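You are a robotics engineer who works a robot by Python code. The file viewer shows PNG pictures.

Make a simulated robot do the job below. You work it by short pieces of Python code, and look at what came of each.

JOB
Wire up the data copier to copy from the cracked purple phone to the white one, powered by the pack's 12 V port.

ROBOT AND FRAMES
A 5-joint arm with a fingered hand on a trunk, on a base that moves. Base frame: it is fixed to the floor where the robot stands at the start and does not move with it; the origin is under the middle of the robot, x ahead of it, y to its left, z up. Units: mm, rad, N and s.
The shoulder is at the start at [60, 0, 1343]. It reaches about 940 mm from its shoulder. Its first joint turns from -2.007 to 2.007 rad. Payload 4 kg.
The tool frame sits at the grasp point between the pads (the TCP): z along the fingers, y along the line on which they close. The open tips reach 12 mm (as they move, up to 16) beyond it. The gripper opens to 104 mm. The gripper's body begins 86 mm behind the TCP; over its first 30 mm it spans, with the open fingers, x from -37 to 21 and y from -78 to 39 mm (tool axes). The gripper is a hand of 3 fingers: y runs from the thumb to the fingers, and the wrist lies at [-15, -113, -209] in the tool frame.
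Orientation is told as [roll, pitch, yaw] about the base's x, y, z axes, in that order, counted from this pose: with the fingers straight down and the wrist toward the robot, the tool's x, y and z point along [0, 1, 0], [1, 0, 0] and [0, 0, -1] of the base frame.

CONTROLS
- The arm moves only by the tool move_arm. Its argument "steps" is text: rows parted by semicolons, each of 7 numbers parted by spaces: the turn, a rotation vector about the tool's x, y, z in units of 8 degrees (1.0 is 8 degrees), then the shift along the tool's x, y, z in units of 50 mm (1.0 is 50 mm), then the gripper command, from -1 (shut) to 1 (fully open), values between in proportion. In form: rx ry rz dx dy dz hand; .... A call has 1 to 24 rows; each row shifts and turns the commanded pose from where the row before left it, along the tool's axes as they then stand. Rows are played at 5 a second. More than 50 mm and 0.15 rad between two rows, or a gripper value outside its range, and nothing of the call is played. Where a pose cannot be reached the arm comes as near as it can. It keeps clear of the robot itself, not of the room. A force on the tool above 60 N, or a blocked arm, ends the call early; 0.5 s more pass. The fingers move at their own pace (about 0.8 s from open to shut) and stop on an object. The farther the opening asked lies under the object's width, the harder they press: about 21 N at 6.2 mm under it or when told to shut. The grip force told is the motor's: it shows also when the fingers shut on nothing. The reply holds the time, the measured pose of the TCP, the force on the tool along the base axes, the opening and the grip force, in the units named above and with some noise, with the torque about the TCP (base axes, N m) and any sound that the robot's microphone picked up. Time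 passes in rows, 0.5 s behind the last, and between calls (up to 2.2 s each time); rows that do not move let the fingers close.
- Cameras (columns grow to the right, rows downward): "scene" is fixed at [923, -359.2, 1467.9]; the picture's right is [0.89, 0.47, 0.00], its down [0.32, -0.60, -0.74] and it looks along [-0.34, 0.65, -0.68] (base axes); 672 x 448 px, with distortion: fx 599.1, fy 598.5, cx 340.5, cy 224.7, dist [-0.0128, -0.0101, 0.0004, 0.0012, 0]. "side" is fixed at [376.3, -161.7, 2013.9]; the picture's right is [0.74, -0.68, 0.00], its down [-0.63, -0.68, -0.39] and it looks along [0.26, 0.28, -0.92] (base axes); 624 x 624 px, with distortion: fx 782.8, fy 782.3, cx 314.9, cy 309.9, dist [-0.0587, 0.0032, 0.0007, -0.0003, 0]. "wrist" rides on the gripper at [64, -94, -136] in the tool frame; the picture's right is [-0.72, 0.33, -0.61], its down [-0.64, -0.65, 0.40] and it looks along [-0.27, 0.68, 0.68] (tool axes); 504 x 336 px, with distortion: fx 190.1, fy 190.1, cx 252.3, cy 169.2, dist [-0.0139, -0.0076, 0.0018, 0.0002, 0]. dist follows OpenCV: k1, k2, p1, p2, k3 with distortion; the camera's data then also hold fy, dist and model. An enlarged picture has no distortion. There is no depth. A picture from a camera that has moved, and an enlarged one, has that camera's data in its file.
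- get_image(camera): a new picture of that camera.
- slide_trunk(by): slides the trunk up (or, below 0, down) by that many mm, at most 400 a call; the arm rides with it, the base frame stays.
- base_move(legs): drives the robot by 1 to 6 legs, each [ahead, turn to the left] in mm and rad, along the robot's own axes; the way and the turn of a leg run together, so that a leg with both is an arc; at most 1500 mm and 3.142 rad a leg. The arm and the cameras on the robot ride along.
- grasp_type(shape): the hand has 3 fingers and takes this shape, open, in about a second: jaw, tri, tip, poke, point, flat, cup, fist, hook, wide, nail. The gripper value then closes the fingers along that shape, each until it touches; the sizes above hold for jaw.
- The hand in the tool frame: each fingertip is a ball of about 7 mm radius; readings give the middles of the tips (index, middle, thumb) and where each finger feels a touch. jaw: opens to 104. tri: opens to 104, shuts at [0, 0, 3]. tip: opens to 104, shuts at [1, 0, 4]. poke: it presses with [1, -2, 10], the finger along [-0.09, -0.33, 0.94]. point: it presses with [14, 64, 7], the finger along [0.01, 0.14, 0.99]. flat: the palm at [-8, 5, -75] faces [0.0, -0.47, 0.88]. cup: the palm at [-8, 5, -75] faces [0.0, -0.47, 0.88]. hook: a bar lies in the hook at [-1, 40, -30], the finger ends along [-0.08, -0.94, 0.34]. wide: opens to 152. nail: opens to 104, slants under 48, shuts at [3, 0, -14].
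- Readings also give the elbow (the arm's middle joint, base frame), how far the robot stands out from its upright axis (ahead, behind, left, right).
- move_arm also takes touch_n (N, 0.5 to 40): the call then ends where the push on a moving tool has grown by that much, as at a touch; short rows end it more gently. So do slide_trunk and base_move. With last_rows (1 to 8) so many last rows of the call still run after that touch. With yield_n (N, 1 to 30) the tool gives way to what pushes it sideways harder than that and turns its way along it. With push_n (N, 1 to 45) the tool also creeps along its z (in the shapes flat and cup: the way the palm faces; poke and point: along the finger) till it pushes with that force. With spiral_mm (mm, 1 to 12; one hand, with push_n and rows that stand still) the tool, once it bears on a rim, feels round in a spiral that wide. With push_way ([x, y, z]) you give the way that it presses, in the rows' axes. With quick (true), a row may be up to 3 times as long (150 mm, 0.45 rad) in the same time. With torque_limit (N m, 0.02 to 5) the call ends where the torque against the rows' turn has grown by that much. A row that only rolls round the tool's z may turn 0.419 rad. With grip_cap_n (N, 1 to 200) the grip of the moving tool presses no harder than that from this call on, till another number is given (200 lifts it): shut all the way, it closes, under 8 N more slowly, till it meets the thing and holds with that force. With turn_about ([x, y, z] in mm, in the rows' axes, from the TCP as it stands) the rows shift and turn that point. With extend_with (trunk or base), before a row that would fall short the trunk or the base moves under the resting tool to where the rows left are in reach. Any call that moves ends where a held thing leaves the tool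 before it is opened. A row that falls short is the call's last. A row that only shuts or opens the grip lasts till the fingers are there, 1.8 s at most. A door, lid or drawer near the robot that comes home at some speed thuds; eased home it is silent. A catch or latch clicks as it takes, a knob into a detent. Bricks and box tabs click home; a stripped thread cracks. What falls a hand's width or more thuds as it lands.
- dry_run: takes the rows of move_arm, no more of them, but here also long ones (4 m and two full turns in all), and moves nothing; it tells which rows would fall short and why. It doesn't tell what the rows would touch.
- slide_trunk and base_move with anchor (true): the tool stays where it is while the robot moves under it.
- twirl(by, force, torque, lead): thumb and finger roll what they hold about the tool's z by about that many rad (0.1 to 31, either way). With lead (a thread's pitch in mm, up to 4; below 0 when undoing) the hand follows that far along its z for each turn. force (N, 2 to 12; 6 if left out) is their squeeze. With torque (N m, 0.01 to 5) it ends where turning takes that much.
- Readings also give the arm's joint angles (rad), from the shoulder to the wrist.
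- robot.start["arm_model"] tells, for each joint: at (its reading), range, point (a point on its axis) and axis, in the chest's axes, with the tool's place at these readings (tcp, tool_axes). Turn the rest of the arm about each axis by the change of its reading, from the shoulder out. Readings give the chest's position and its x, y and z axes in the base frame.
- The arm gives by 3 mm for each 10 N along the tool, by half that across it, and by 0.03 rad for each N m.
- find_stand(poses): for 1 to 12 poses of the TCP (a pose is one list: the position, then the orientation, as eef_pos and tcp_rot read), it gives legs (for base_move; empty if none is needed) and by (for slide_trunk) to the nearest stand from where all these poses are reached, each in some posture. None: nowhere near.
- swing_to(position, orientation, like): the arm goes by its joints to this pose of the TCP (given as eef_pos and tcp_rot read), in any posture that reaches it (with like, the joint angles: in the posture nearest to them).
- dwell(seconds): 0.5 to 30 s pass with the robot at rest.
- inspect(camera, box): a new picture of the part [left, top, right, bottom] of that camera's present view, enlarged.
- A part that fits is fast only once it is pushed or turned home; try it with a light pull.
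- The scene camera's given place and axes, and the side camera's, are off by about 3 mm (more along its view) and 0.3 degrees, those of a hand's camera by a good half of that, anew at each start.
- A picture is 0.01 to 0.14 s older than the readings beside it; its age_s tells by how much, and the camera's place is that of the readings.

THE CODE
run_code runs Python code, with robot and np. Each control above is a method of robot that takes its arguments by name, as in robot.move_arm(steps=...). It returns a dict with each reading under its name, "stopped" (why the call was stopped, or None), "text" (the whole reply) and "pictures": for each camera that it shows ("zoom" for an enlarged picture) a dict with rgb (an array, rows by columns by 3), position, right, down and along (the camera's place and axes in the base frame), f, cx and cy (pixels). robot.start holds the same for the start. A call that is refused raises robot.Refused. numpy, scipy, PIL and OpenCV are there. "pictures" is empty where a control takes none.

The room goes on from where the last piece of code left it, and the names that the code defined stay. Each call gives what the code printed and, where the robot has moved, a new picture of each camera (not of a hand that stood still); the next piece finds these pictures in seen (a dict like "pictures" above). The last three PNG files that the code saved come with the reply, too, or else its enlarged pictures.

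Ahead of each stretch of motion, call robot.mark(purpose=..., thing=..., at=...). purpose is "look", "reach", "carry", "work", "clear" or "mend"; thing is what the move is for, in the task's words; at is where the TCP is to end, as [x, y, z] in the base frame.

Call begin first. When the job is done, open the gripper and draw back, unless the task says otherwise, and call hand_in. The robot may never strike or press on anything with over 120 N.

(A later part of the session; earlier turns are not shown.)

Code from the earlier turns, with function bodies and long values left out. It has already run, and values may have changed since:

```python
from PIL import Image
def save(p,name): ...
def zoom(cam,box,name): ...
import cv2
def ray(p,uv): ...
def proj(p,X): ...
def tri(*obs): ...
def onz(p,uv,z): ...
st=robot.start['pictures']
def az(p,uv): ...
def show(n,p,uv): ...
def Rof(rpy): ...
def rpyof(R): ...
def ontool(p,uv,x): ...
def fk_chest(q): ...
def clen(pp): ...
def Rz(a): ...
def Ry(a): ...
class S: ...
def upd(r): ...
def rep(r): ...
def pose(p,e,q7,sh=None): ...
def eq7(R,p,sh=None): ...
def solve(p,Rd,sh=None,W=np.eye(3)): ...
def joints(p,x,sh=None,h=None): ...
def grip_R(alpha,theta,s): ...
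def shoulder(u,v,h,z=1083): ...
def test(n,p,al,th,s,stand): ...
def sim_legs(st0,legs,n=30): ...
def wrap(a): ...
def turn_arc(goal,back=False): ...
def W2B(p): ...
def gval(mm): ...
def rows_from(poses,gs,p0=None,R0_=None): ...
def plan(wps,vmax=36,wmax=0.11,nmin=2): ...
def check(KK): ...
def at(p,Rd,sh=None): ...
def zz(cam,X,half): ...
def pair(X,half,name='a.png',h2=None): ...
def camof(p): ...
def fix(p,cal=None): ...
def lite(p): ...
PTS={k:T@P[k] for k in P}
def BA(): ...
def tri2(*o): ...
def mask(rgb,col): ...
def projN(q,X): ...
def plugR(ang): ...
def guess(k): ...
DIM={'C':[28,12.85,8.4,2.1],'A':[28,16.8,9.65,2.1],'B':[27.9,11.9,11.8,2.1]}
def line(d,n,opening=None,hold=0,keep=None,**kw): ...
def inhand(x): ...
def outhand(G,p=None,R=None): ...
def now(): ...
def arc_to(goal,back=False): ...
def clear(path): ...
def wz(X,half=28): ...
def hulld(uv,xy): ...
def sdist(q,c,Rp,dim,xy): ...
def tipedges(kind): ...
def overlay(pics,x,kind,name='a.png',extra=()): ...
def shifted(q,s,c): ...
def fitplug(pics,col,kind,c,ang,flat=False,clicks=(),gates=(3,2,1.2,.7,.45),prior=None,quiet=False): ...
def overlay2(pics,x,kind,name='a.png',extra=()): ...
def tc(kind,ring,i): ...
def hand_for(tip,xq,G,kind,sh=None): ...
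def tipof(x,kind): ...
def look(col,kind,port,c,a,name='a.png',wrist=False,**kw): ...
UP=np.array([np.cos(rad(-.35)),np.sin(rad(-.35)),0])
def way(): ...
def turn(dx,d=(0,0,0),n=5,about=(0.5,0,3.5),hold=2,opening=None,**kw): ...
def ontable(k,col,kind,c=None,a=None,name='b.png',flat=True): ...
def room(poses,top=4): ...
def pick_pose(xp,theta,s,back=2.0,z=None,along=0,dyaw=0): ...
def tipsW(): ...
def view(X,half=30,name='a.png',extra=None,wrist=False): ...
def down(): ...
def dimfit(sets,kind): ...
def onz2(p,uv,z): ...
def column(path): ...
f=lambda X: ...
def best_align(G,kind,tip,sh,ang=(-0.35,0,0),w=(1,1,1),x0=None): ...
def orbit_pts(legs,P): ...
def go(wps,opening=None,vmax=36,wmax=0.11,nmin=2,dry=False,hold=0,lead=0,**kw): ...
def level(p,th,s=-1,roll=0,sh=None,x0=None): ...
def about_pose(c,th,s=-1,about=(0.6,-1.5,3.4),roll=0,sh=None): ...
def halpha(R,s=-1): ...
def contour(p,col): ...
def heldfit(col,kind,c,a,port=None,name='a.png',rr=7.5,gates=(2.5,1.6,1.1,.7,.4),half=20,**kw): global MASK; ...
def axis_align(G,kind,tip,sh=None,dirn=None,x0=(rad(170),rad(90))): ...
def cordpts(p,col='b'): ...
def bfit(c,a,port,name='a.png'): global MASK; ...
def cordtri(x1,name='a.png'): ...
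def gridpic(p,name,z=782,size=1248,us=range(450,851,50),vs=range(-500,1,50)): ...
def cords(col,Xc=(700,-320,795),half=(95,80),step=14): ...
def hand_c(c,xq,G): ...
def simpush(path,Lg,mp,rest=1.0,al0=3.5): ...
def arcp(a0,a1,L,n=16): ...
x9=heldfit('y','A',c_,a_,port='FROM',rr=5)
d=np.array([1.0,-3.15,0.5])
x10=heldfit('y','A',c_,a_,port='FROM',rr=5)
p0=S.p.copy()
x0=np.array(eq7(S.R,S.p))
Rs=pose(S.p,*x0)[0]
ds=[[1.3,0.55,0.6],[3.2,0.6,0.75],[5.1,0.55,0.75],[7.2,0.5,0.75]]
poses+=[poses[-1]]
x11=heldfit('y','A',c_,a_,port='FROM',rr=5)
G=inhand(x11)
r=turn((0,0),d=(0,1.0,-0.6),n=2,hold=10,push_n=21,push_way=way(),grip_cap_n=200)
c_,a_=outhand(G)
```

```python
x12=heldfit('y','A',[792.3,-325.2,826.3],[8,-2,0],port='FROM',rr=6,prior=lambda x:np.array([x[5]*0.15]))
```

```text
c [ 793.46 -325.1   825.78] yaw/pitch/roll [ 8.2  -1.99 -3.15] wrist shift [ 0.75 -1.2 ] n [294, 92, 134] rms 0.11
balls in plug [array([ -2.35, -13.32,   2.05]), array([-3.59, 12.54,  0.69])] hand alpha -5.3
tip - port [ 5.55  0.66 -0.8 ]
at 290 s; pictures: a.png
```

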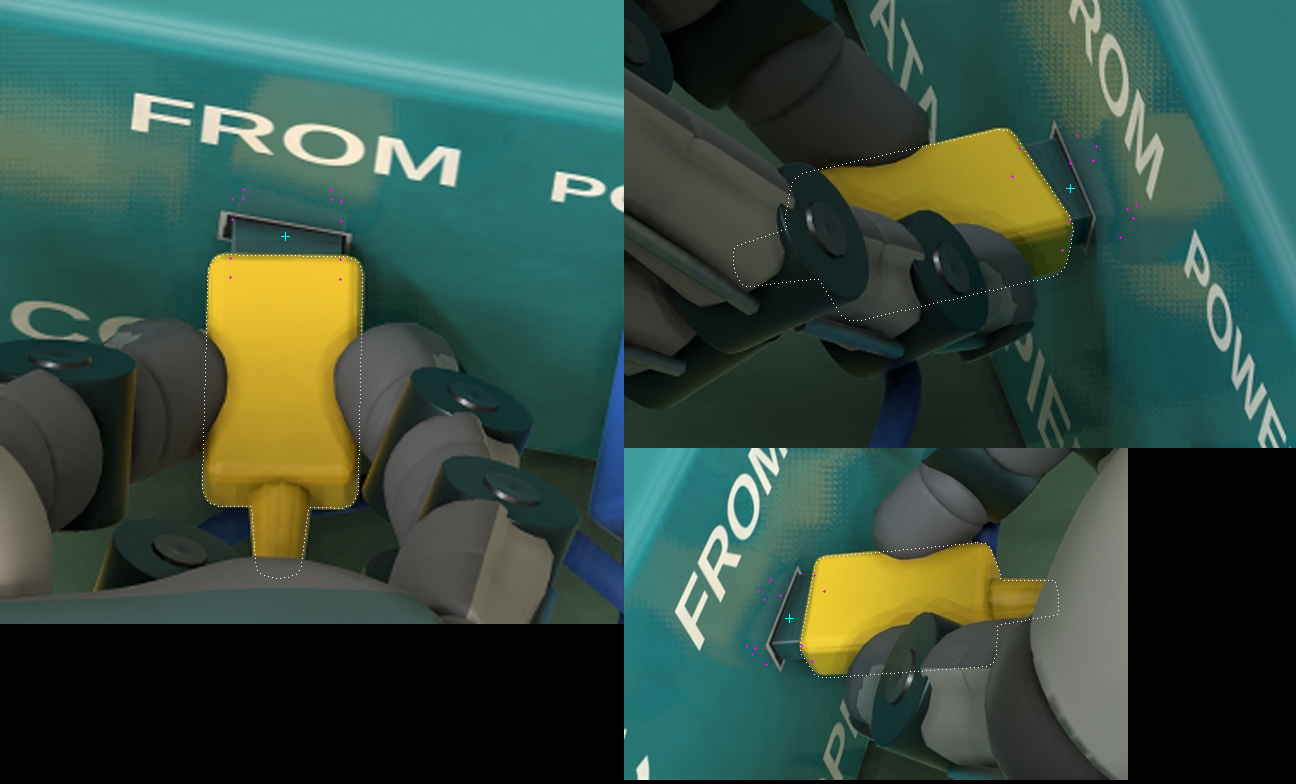

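```python
robot.mark(purpose='work',thing='yellow wide plug into FROM',at=W2B(S.p+[3.8,4,-0.4]))
r=turn((0,0),d=(0,4.0,-0.4),n=3,hold=5,push_n=21,push_way=way())
x13=heldfit('y','A',[796.5,-322.4,825.8],[0,0,0],port='FROM',rr=6,prior=lambda x:np.array([x[5]*0.15]))
```

```text
turn [ 0.   -0.    0.19] cam z 966.4
t 292.4 stop None | p [ 792.25 -322.76  832.7 ] F [-21.44  -1.97   2.1 ] open 7.4 grip 21.7 tips [-0.2, 14.6, 5.4] [-7.1, -10.5, 1.5]
   base [ 243.85  303.39 1046.6 ] -138.8 q [-1.6   1.19  0.    1.06  0.   -0.17  1.19] {'mean force': [-13.52, -13.78, 1.81], 'touch': [[-0.6, 10.4, 4.9], None, [-5.8, -5.0, 2.5]], "joints allow a turn about the tool's z of": [0.0, 0.0]}
   went [2.15 1.4  0.6 ] mean F [-19.06  -3.08   1.81]
c [ 794.57 -324.51  825.34] yaw/pitch/roll [ 6.88 -0.59 -2.43] wrist shift [ 0.82 -0.51] n [288, 87, 141] rms 0.12
balls in plug [array([ -1.02, -13.15,   2.88]), array([-2.69, 13.09,  1.69])] hand alpha -5.3
tip - port [ 6.74  0.73 -0.67]
at 292 s; pictures: scene, wrist, side, a.png
```

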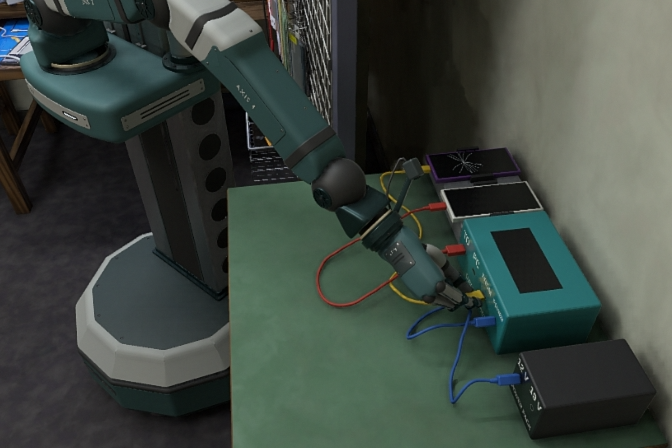

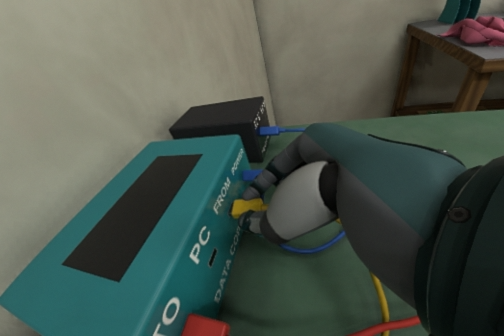

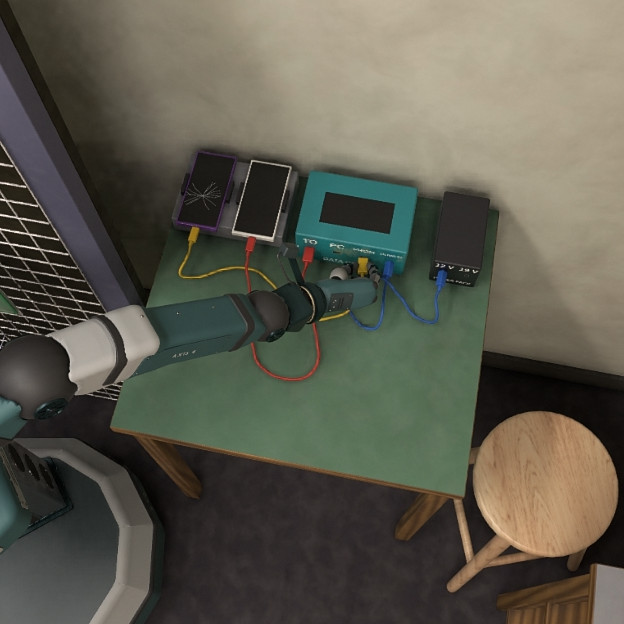

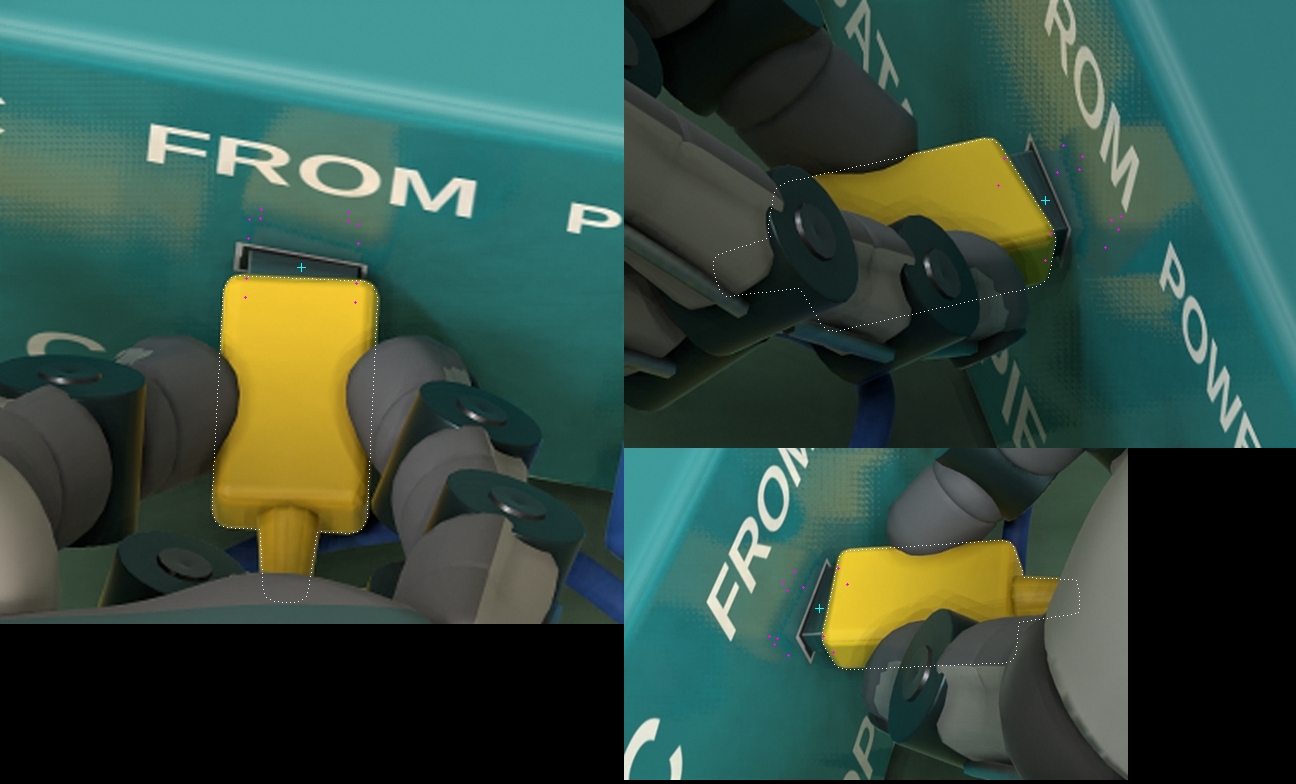

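```python
robot.mark(purpose='work',thing='yellow wide plug into FROM',at=W2B(S.p+[2.5,3,-0.4]))
r=turn((0,0),d=(0,4.5,-0.8),n=3,hold=5,push_n=22,push_way=way())
x14=heldfit('y','A',[796.0,-323.0,825.8],[2.5,0,0],port='FROM',rr=6,prior=lambda x:np.array([x[5]*0.15]))
```

```text
turn [-0.    0.    0.21] cam z 966.1
t 293.3 stop None | p [ 795.89 -320.35  832.6 ] F [-16.1   -4.66   2.8 ] open 7.3 grip 21.0 tips [-0.2, 14.6, 5.4] [-6.6, -9.0, 1.7]
   base [ 244.31  303.18 1046.6 ] -138.79 q [-1.6   1.19  0.    1.07  0.   -0.17  1.19] {'touch': [[-1.6, 12.0, 4.5], None, [-6.0, -5.3, 1.9]], 'out of reach, approached as far as the arm can': "row 3 (row 3: the arm can't take that pose from this posture; short by 1.0 mm and 0.0 rad)", "joints allow a turn about the tool's z of": [0.0, 0.0], 'heard': 'snap'}
   went [ 3.64  2.41 -0.1 ] mean F [0. 0. 0.]
c [ 797.02 -323.12  825.1 ] yaw/pitch/roll [ 3.86 -0.52 -0.87] wrist shift [-0.21 -0.86] n [278, 93, 148] rms 0.13
balls in plug [array([  0.98, -12.16,   3.45]), array([-1.93, 12.33,  1.68])] hand alpha -5.2
tip - port [ 9.3   0.89 -0.88]
at 293 s; pictures: scene, wrist, side, a.png
```

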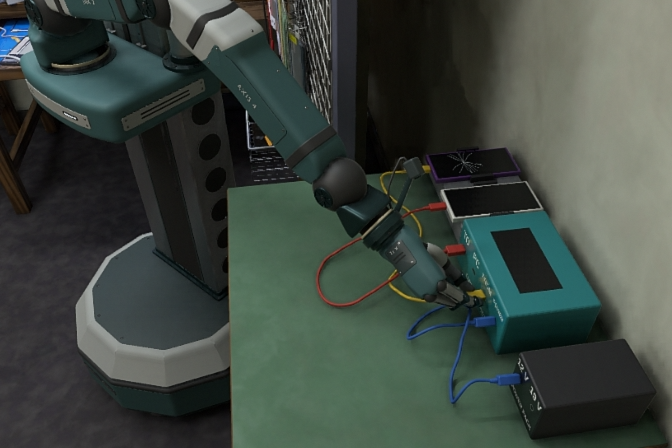

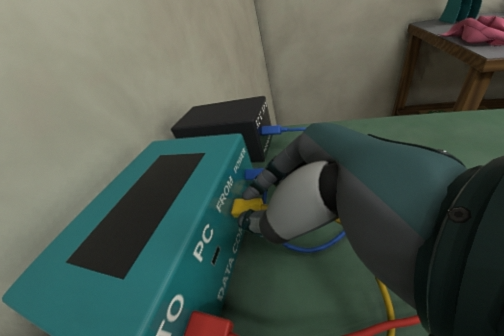

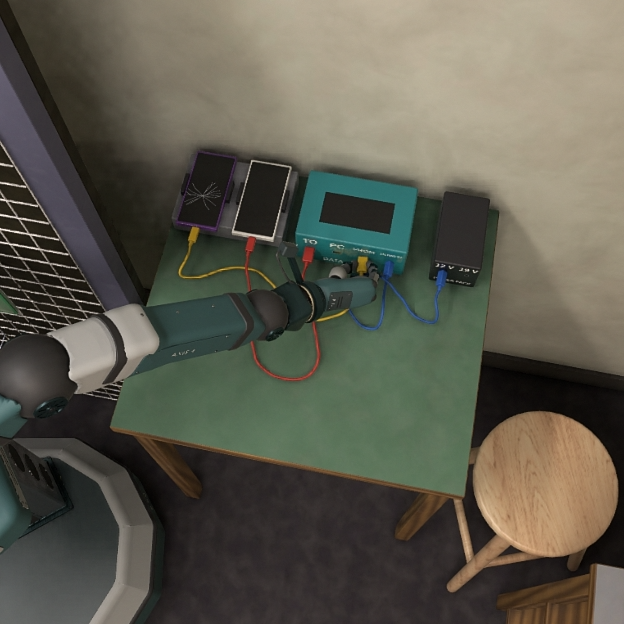

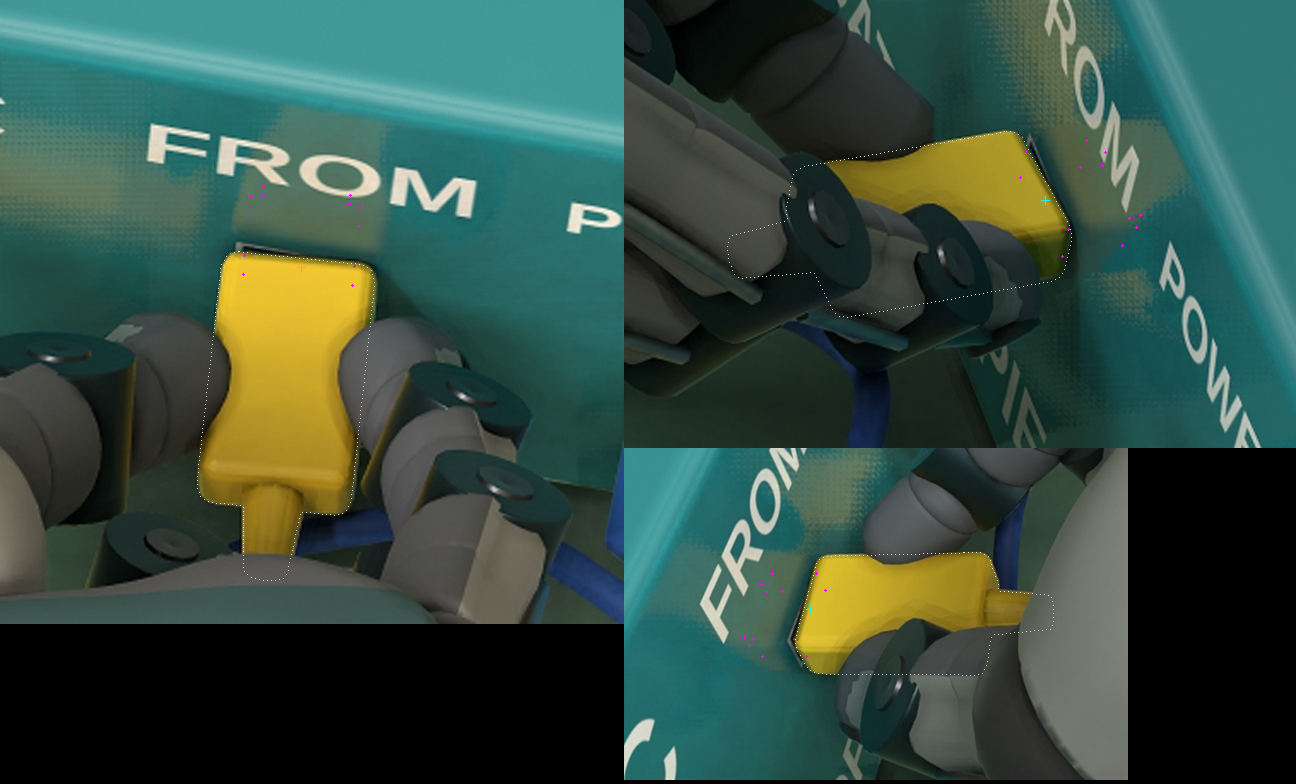

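```python
robot.mark(purpose='work',thing='yellow wide plug (light pull to check)',at=W2B(S.p-UP*4))
r=turn((0,0),d=-UP*8+np.array([0,-2.0,-0.5]),n=3,hold=3)
x15=heldfit('y','A',[797.0,-322.6,825.6],[0.5,0,0],port='FROM',rr=6,prior=lambda x:np.array([x[5]*0.15]))
```

```text
turn [ 0.   -0.   -0.49] cam z 966.0
t 294.6 stop None | p [ 793.45 -320.29  831.3 ] F [-4.9 -2.6  1.2] open 7.8 grip 20.7 tips [-0.2, 13.8, 4.9] [-4.7, -9.9, 1.8]
   base [ 247.19  304.04 1046.7 ] -138.76 q [-1.6   1.18  0.    1.08  0.   -0.18  1.19] {'mean force': [-2.12, -4.75, 1.71], 'touch': [[0.1, 10.9, 5.1], None, [-4.1, -5.8, 2.1]], "joints allow a turn about the tool's z of": [0.0, 0.0]}
   went [-2.44  0.06 -1.3 ] mean F [-4.52 -2.57  1.71]
c [ 797.25 -322.34  824.82] yaw/pitch/roll [1.5  0.16 0.08] wrist shift [ 0.35 -2.04] n [293, 110, 147] rms 0.14
balls in plug [array([ -1.48, -11.9 ,   3.04]), array([-3.83, 12.29,  1.93])] hand alpha -5.2
tip - port [ 9.58  0.72 -0.89]
at 295 s; pictures: scene, wrist, side, a.png
```

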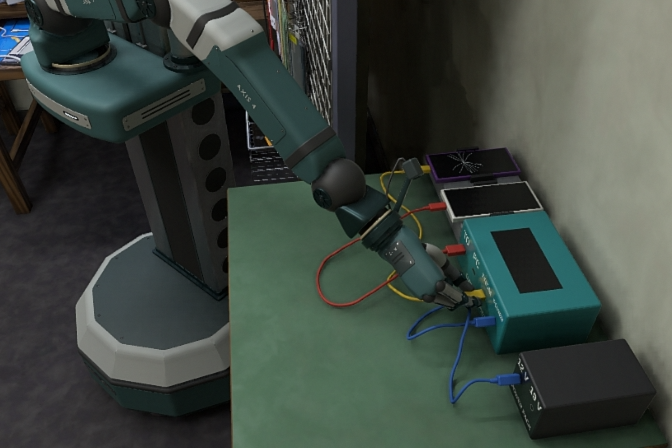

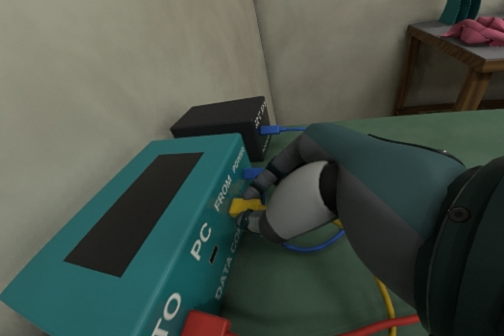

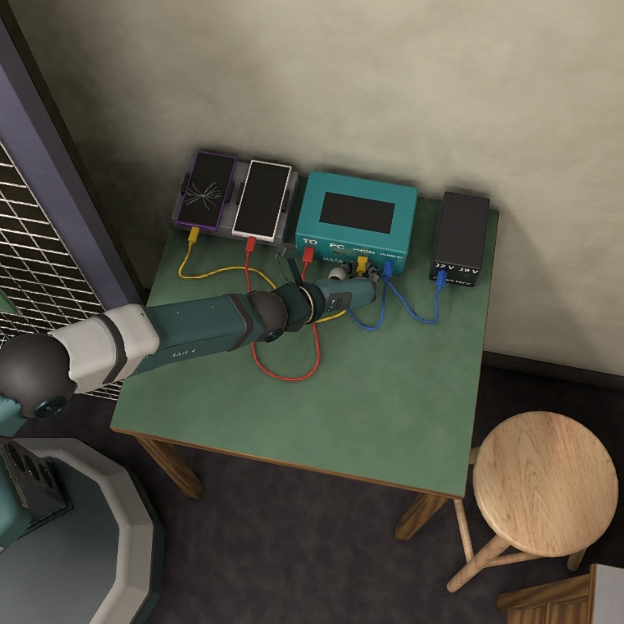

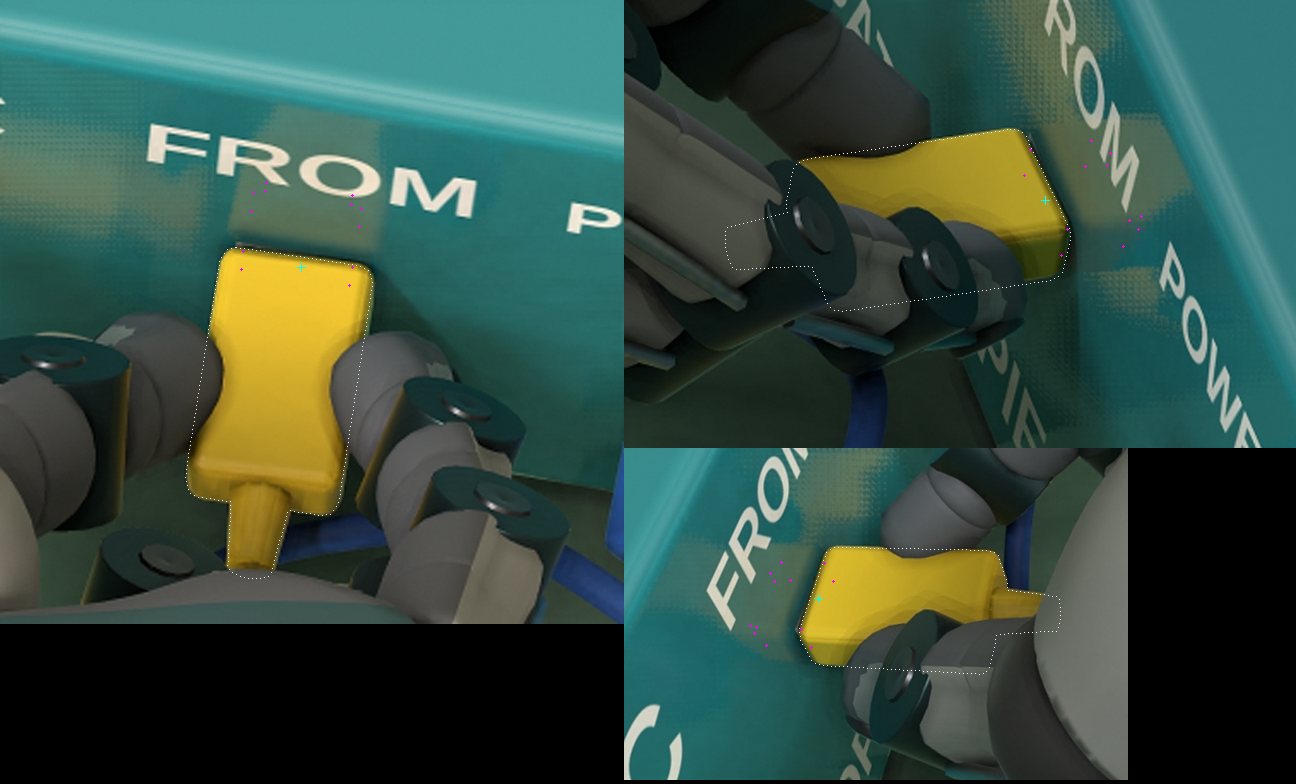

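```python
r=turn((0,0),d=-UP*5.3+np.array([0,-1.0,0]),n=2,hold=3)
x16=heldfit('y','A',[797.0,-322.4,825.4],[0,0,0],port='FROM',rr=6,prior=lambda x:np.array([x[5]*0.15]))
```

```text
turn [ 0.   -0.   -0.31] cam z 964.5
t 295.9 stop None | p [ 791.55 -320.51  828.7 ] F [ 5.2  -2.72  0.5 ] open 7.7 grip 21.1 tips [-0.2, 13.8, 4.9] [-3.6, -10.7, 2.2]
   base [ 246.31  303.2  1047.7 ] -138.77 q [-1.59  1.18  0.    1.09  0.   -0.2   1.19] {'mean force': [5.33, 0.83, 0.87], 'touch': [[-0.1, 10.1, 4.7], None, [-3.7, -5.6, 3.2]], "joints allow a turn about the tool's z of": [0.0, 0.0]}
   went [-1.9  -0.22 -2.6 ] mean F [ 4.78 -2.49  0.87]
c [ 797.13 -321.76  824.24] yaw/pitch/roll [-0.41  2.38  1.3 ] wrist shift [ 1.87 -1.31] n [320, 119, 154] rms 0.15
balls in plug [array([ -2.86, -12.74,   1.42]), array([-4.92, 12.04,  0.53])] hand alpha -5.3
tip - port [ 9.45  0.53 -0.56]
at 296 s; pictures: scene, wrist, side, a.png
```

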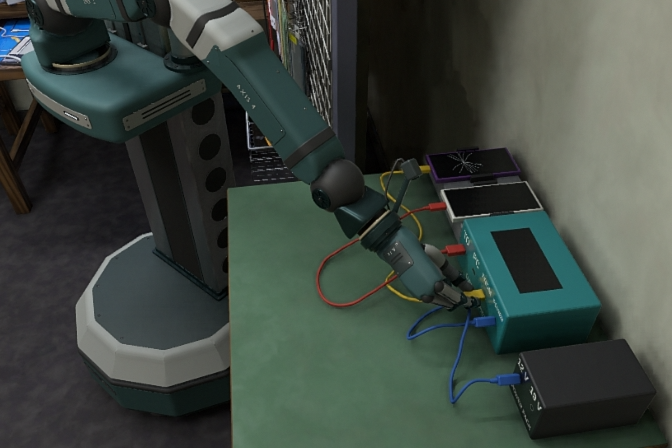

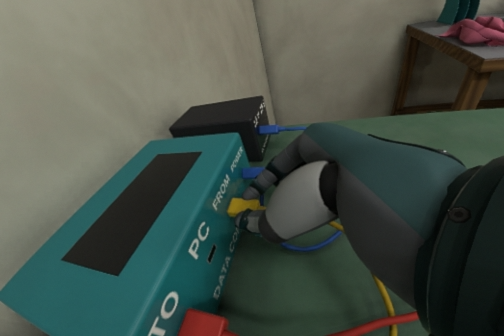

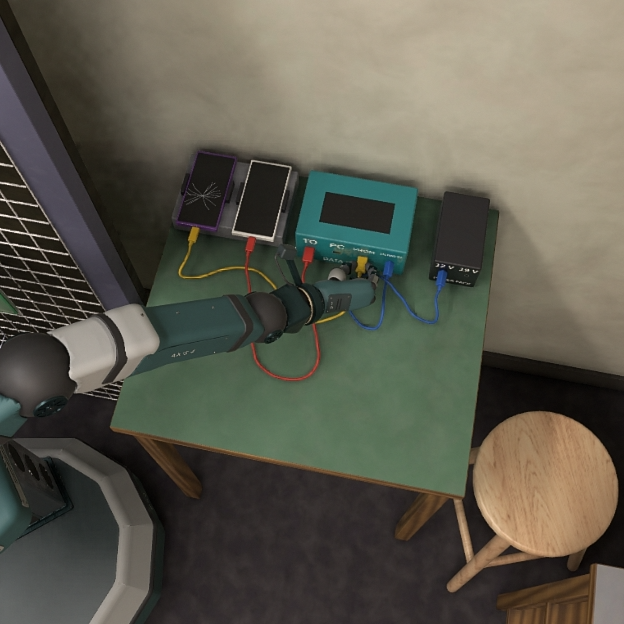

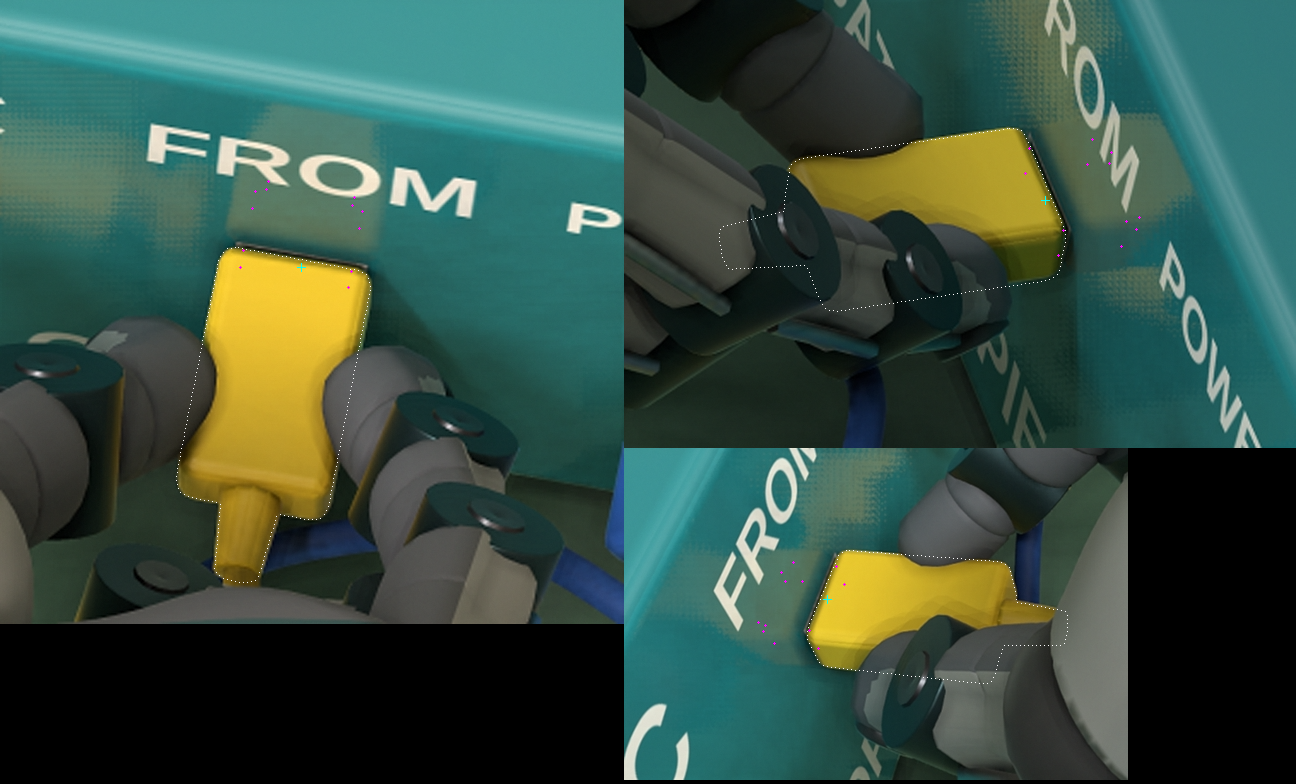

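```python
xq=np.array(eq7(S.R,S.p));p0=S.p.copy()
wps=[(p0+[-4,0,16],xq),(p0+[-30,8,55],xq+[0.02,-0.02]),(np.array([640.,-240,940]),xq+[0.12,-0.1])]
poses,KK=plan(wps,40,.11);check(KK);room(poses)
Rs=pose(S.p,*xq)[0];poses=[(p0+[1.0,0,0],pose(p0+[1.0,0,0],*xq)[0])]*2+poses
gs=[gval(26)]*2+[gval(26) if p[2]<p0[2]+30 else 1.0 for p,_ in poses[2:]];print(np.round(gs,2))
st_=rows_from(poses,gs,p0,Rs);t=robot.dry_run(steps=st_)['text'];print(t)
assert 'would fall short' not in t
robot.mark(purpose='clear',thing='yellow wide plug',at=W2B(wps[-1][0]))
r=robot.move_arm(steps=st_);S.g=1.0;rep(r)
pair([790,-245,820],170,'a.png',h2=140)
```

```text
rows 8 qmin [-1.59  0.56  1.12 -0.21  1.09] qmax [-1.51  1.15  1.85 -0.18  1.19] Dmax 628 ok
   room [(8.8, ('thumb', 'copier')), (12.5, ('idx', 'copier')), (21.9, ('thIP', 'copier')), (42.8, ('midDIP', 'copier'))]
[-0.5 -0.5 -0.5  1.   1.   1.   1.   1.   1.   1. ]
every row is in reach
fingertips at the last pose, as now bent (base frame): [[666.0, 180.0, 938.0], [613.0, 167.0, 977.0], [650.0, 199.0, 938.0]]
t 298.5 stop None | p [ 639.54 -236.35  942.9 ] F [ 0.56 -0.42 -0.1 ] open 93.0 grip 0.1 tips [-0.8, 58.7, 2.4] [-1.1, -59.4, 1.2]
   base [ 245.85  303.41 1047.7 ] -138.79 q [-1.51  0.55  0.    1.85  0.   -0.2   1.09] {"joints allow a turn about the tool's z of": [0.0, 0.0]}
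at 299 s; pictures: scene, wrist, side, a.png
```

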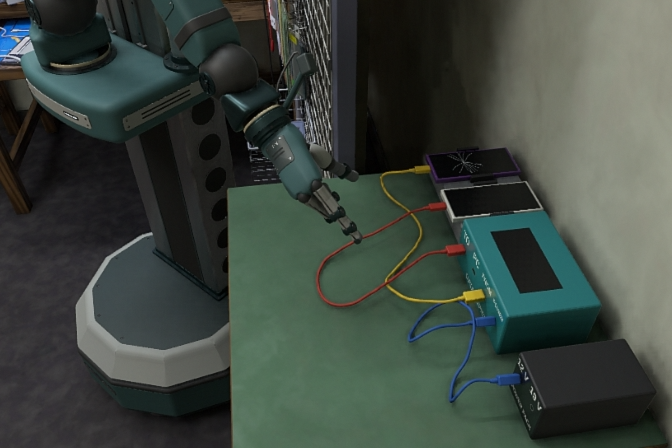

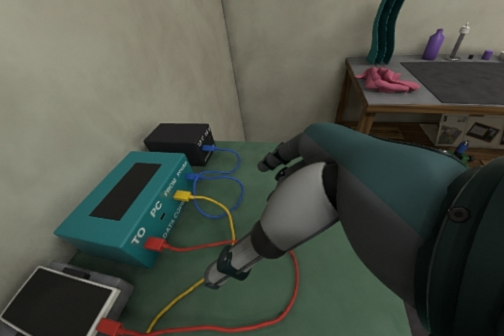

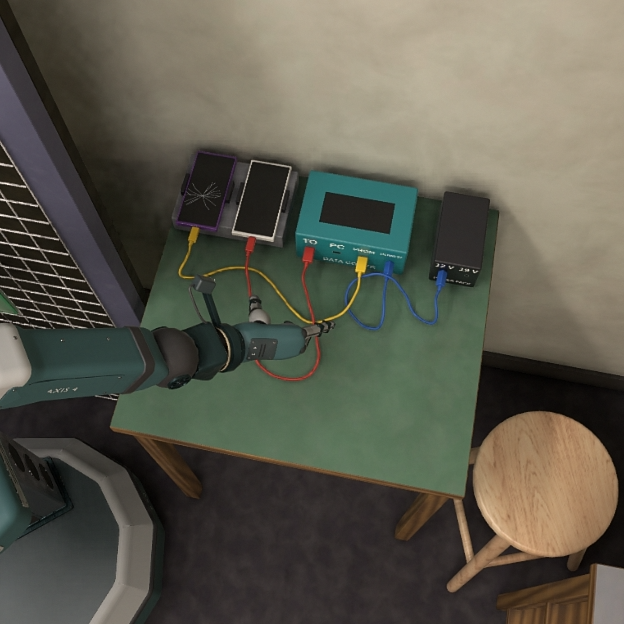

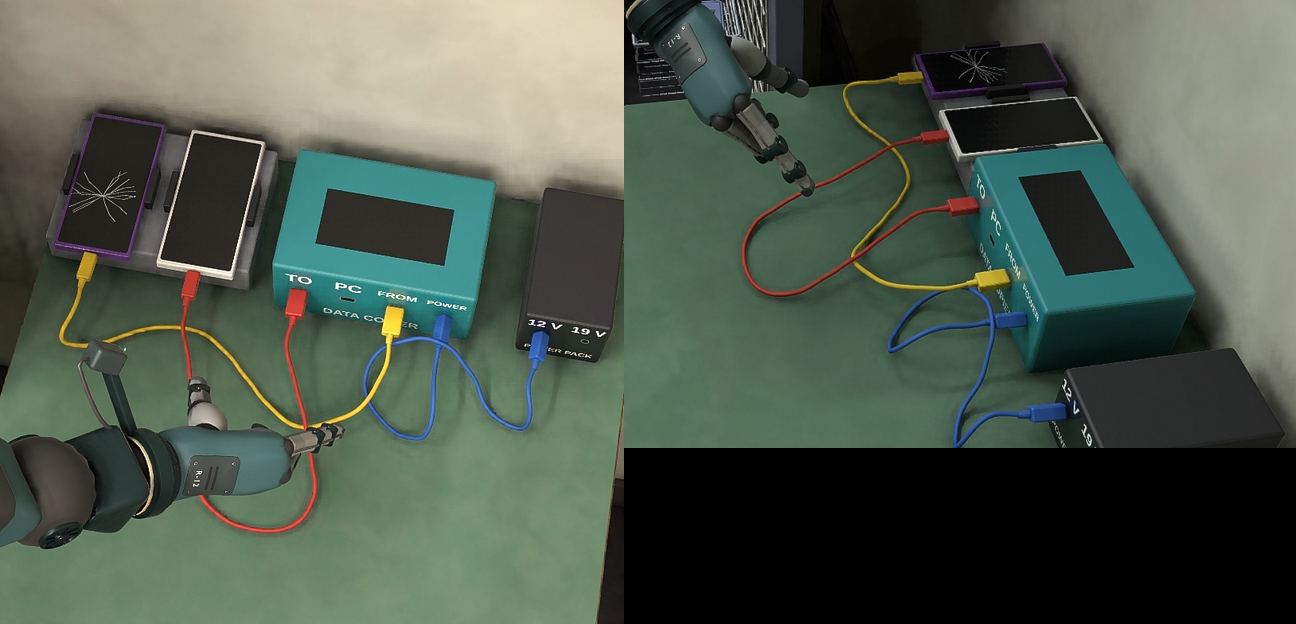

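```python
rows=[];rows2=[]
for port,col,kind in [('purple','y','C'),('white','r','C'),('TO','r','A'),('FROM','y','A'),('POWER','b','B'),('12V','b','B')]:
    c=PTS[port]-UP*14;pics=[zz('side',c+[3,0,0],17),zz('scene',c+[3,0,0],15)]
    x=fitplug(pics,col,kind,c,[-0.35,0,0],gates=(2,1.2,.7,.45),quiet=True,prior=lambda x:np.array([x[5]*0.15]))
    face=x[:3]+plugR(x[3:6])@[DIM[kind][0]/2,0,0];print(port,'body face - port',(face-PTS[port]).round(1),'ang',x[3:6].round(1))
    rows.append(cv2.resize(pics[0]['rgb'],(400,400)));rows2.append(cv2.resize(pics[1]['rgb'],(450,300)))
Image.fromarray(np.vstack([np.hstack(rows[:3]),np.hstack(rows[3:])])).save('a.png')
Image.fromarray(np.vstack([np.hstack(rows2[:3]),np.hstack(rows2[3:])])).save('b.png')
now=robot.get_image(camera='side')['pictures']['side']['rgb']
Image.fromarray(np.hstack([st['side']['rgb'],now])).save('c.png')
```

```text
purple body face - port [-0.2 -0.   0.2] ang [-3.   0.5 -5.1]
white body face - port [-0.1  0.   0.1] ang [-0.7  1.7 -7.2]
TO body face - port [ 0.  -0.2  0.3] ang [-0.6  1.1 -5.8]
FROM body face - port [-0.4  0.1  0.1] ang [-1.5  4.3 -5.5]
POWER body face - port [-0.3  0.2  0.2] ang [-1.2 -2.1 42.7]
12V body face - port [-0.4 -0.   0.7] ang [-3.7  0.4 22.8]
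at 314 s; pictures: a.png, b.png, c.png
```

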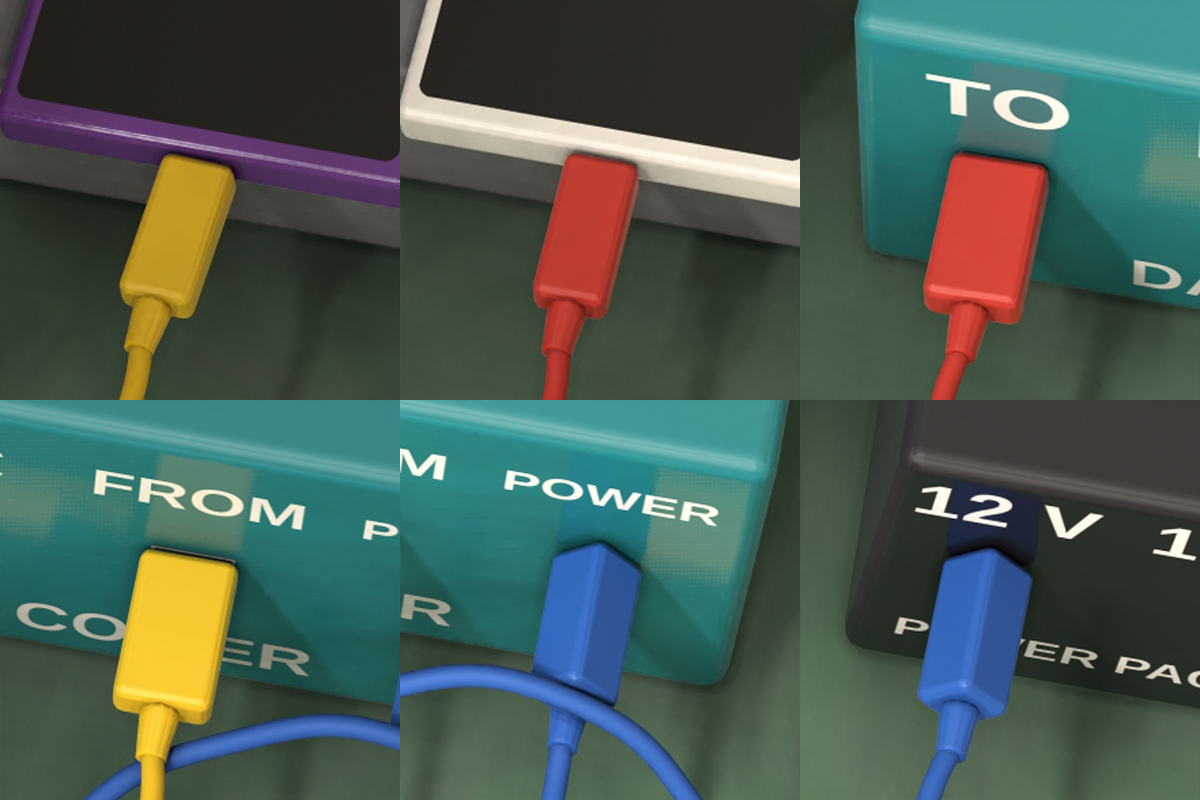

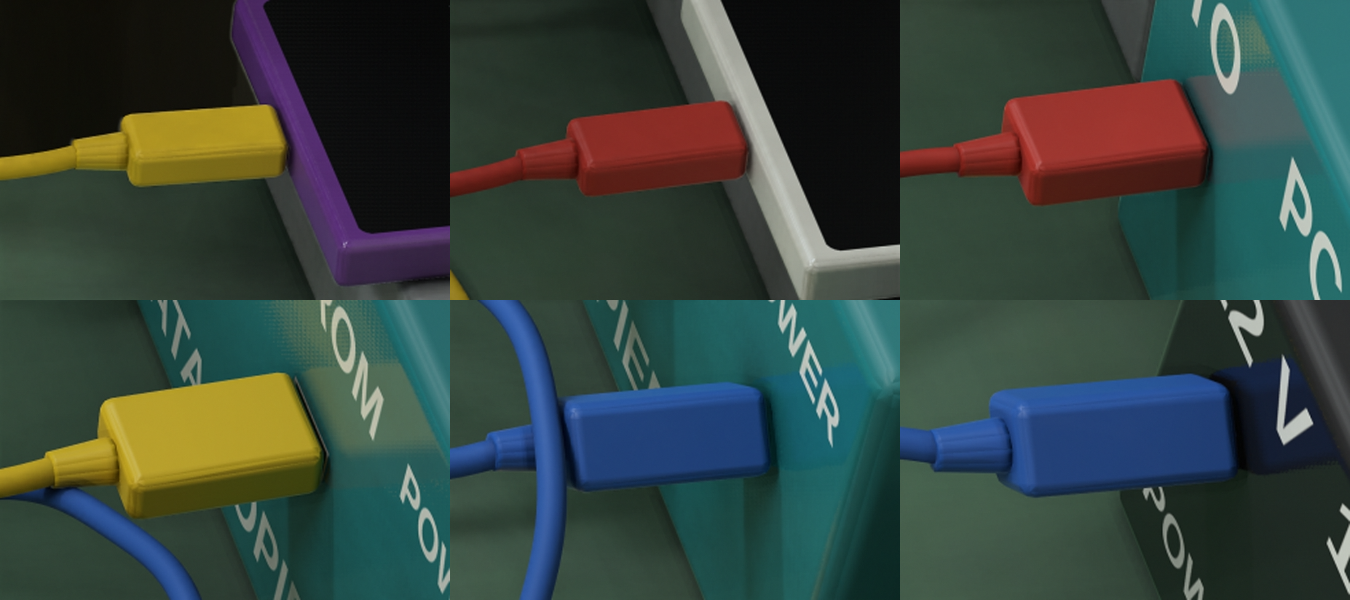

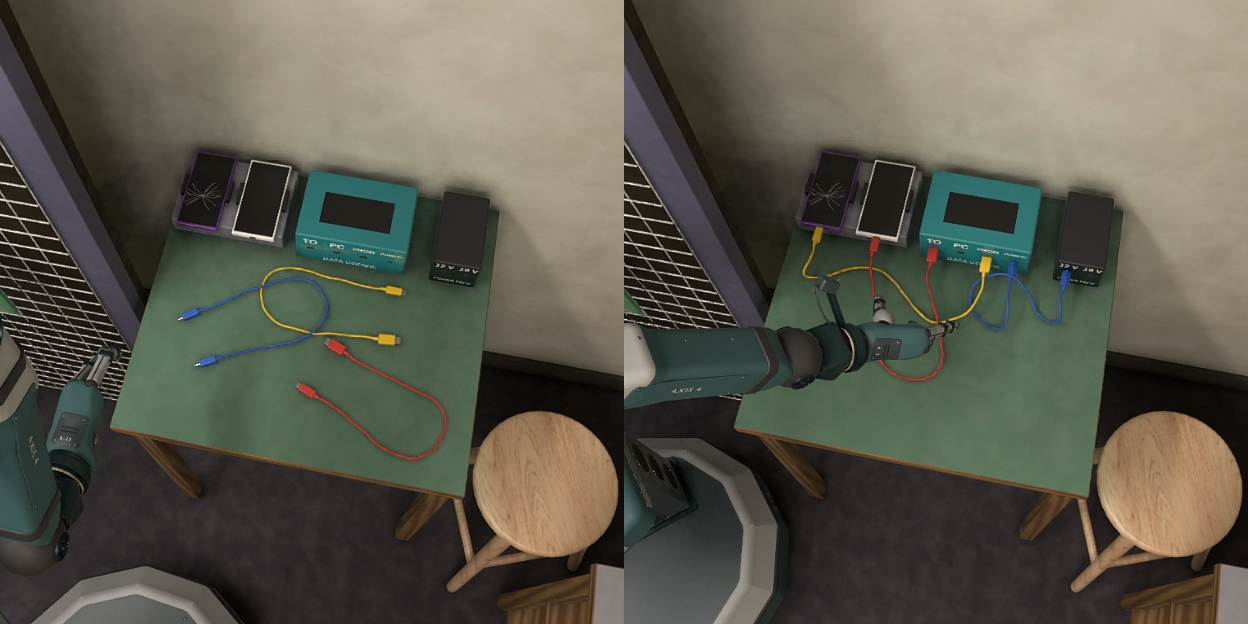

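Request:
hand_in()

```text
Handed in.
```

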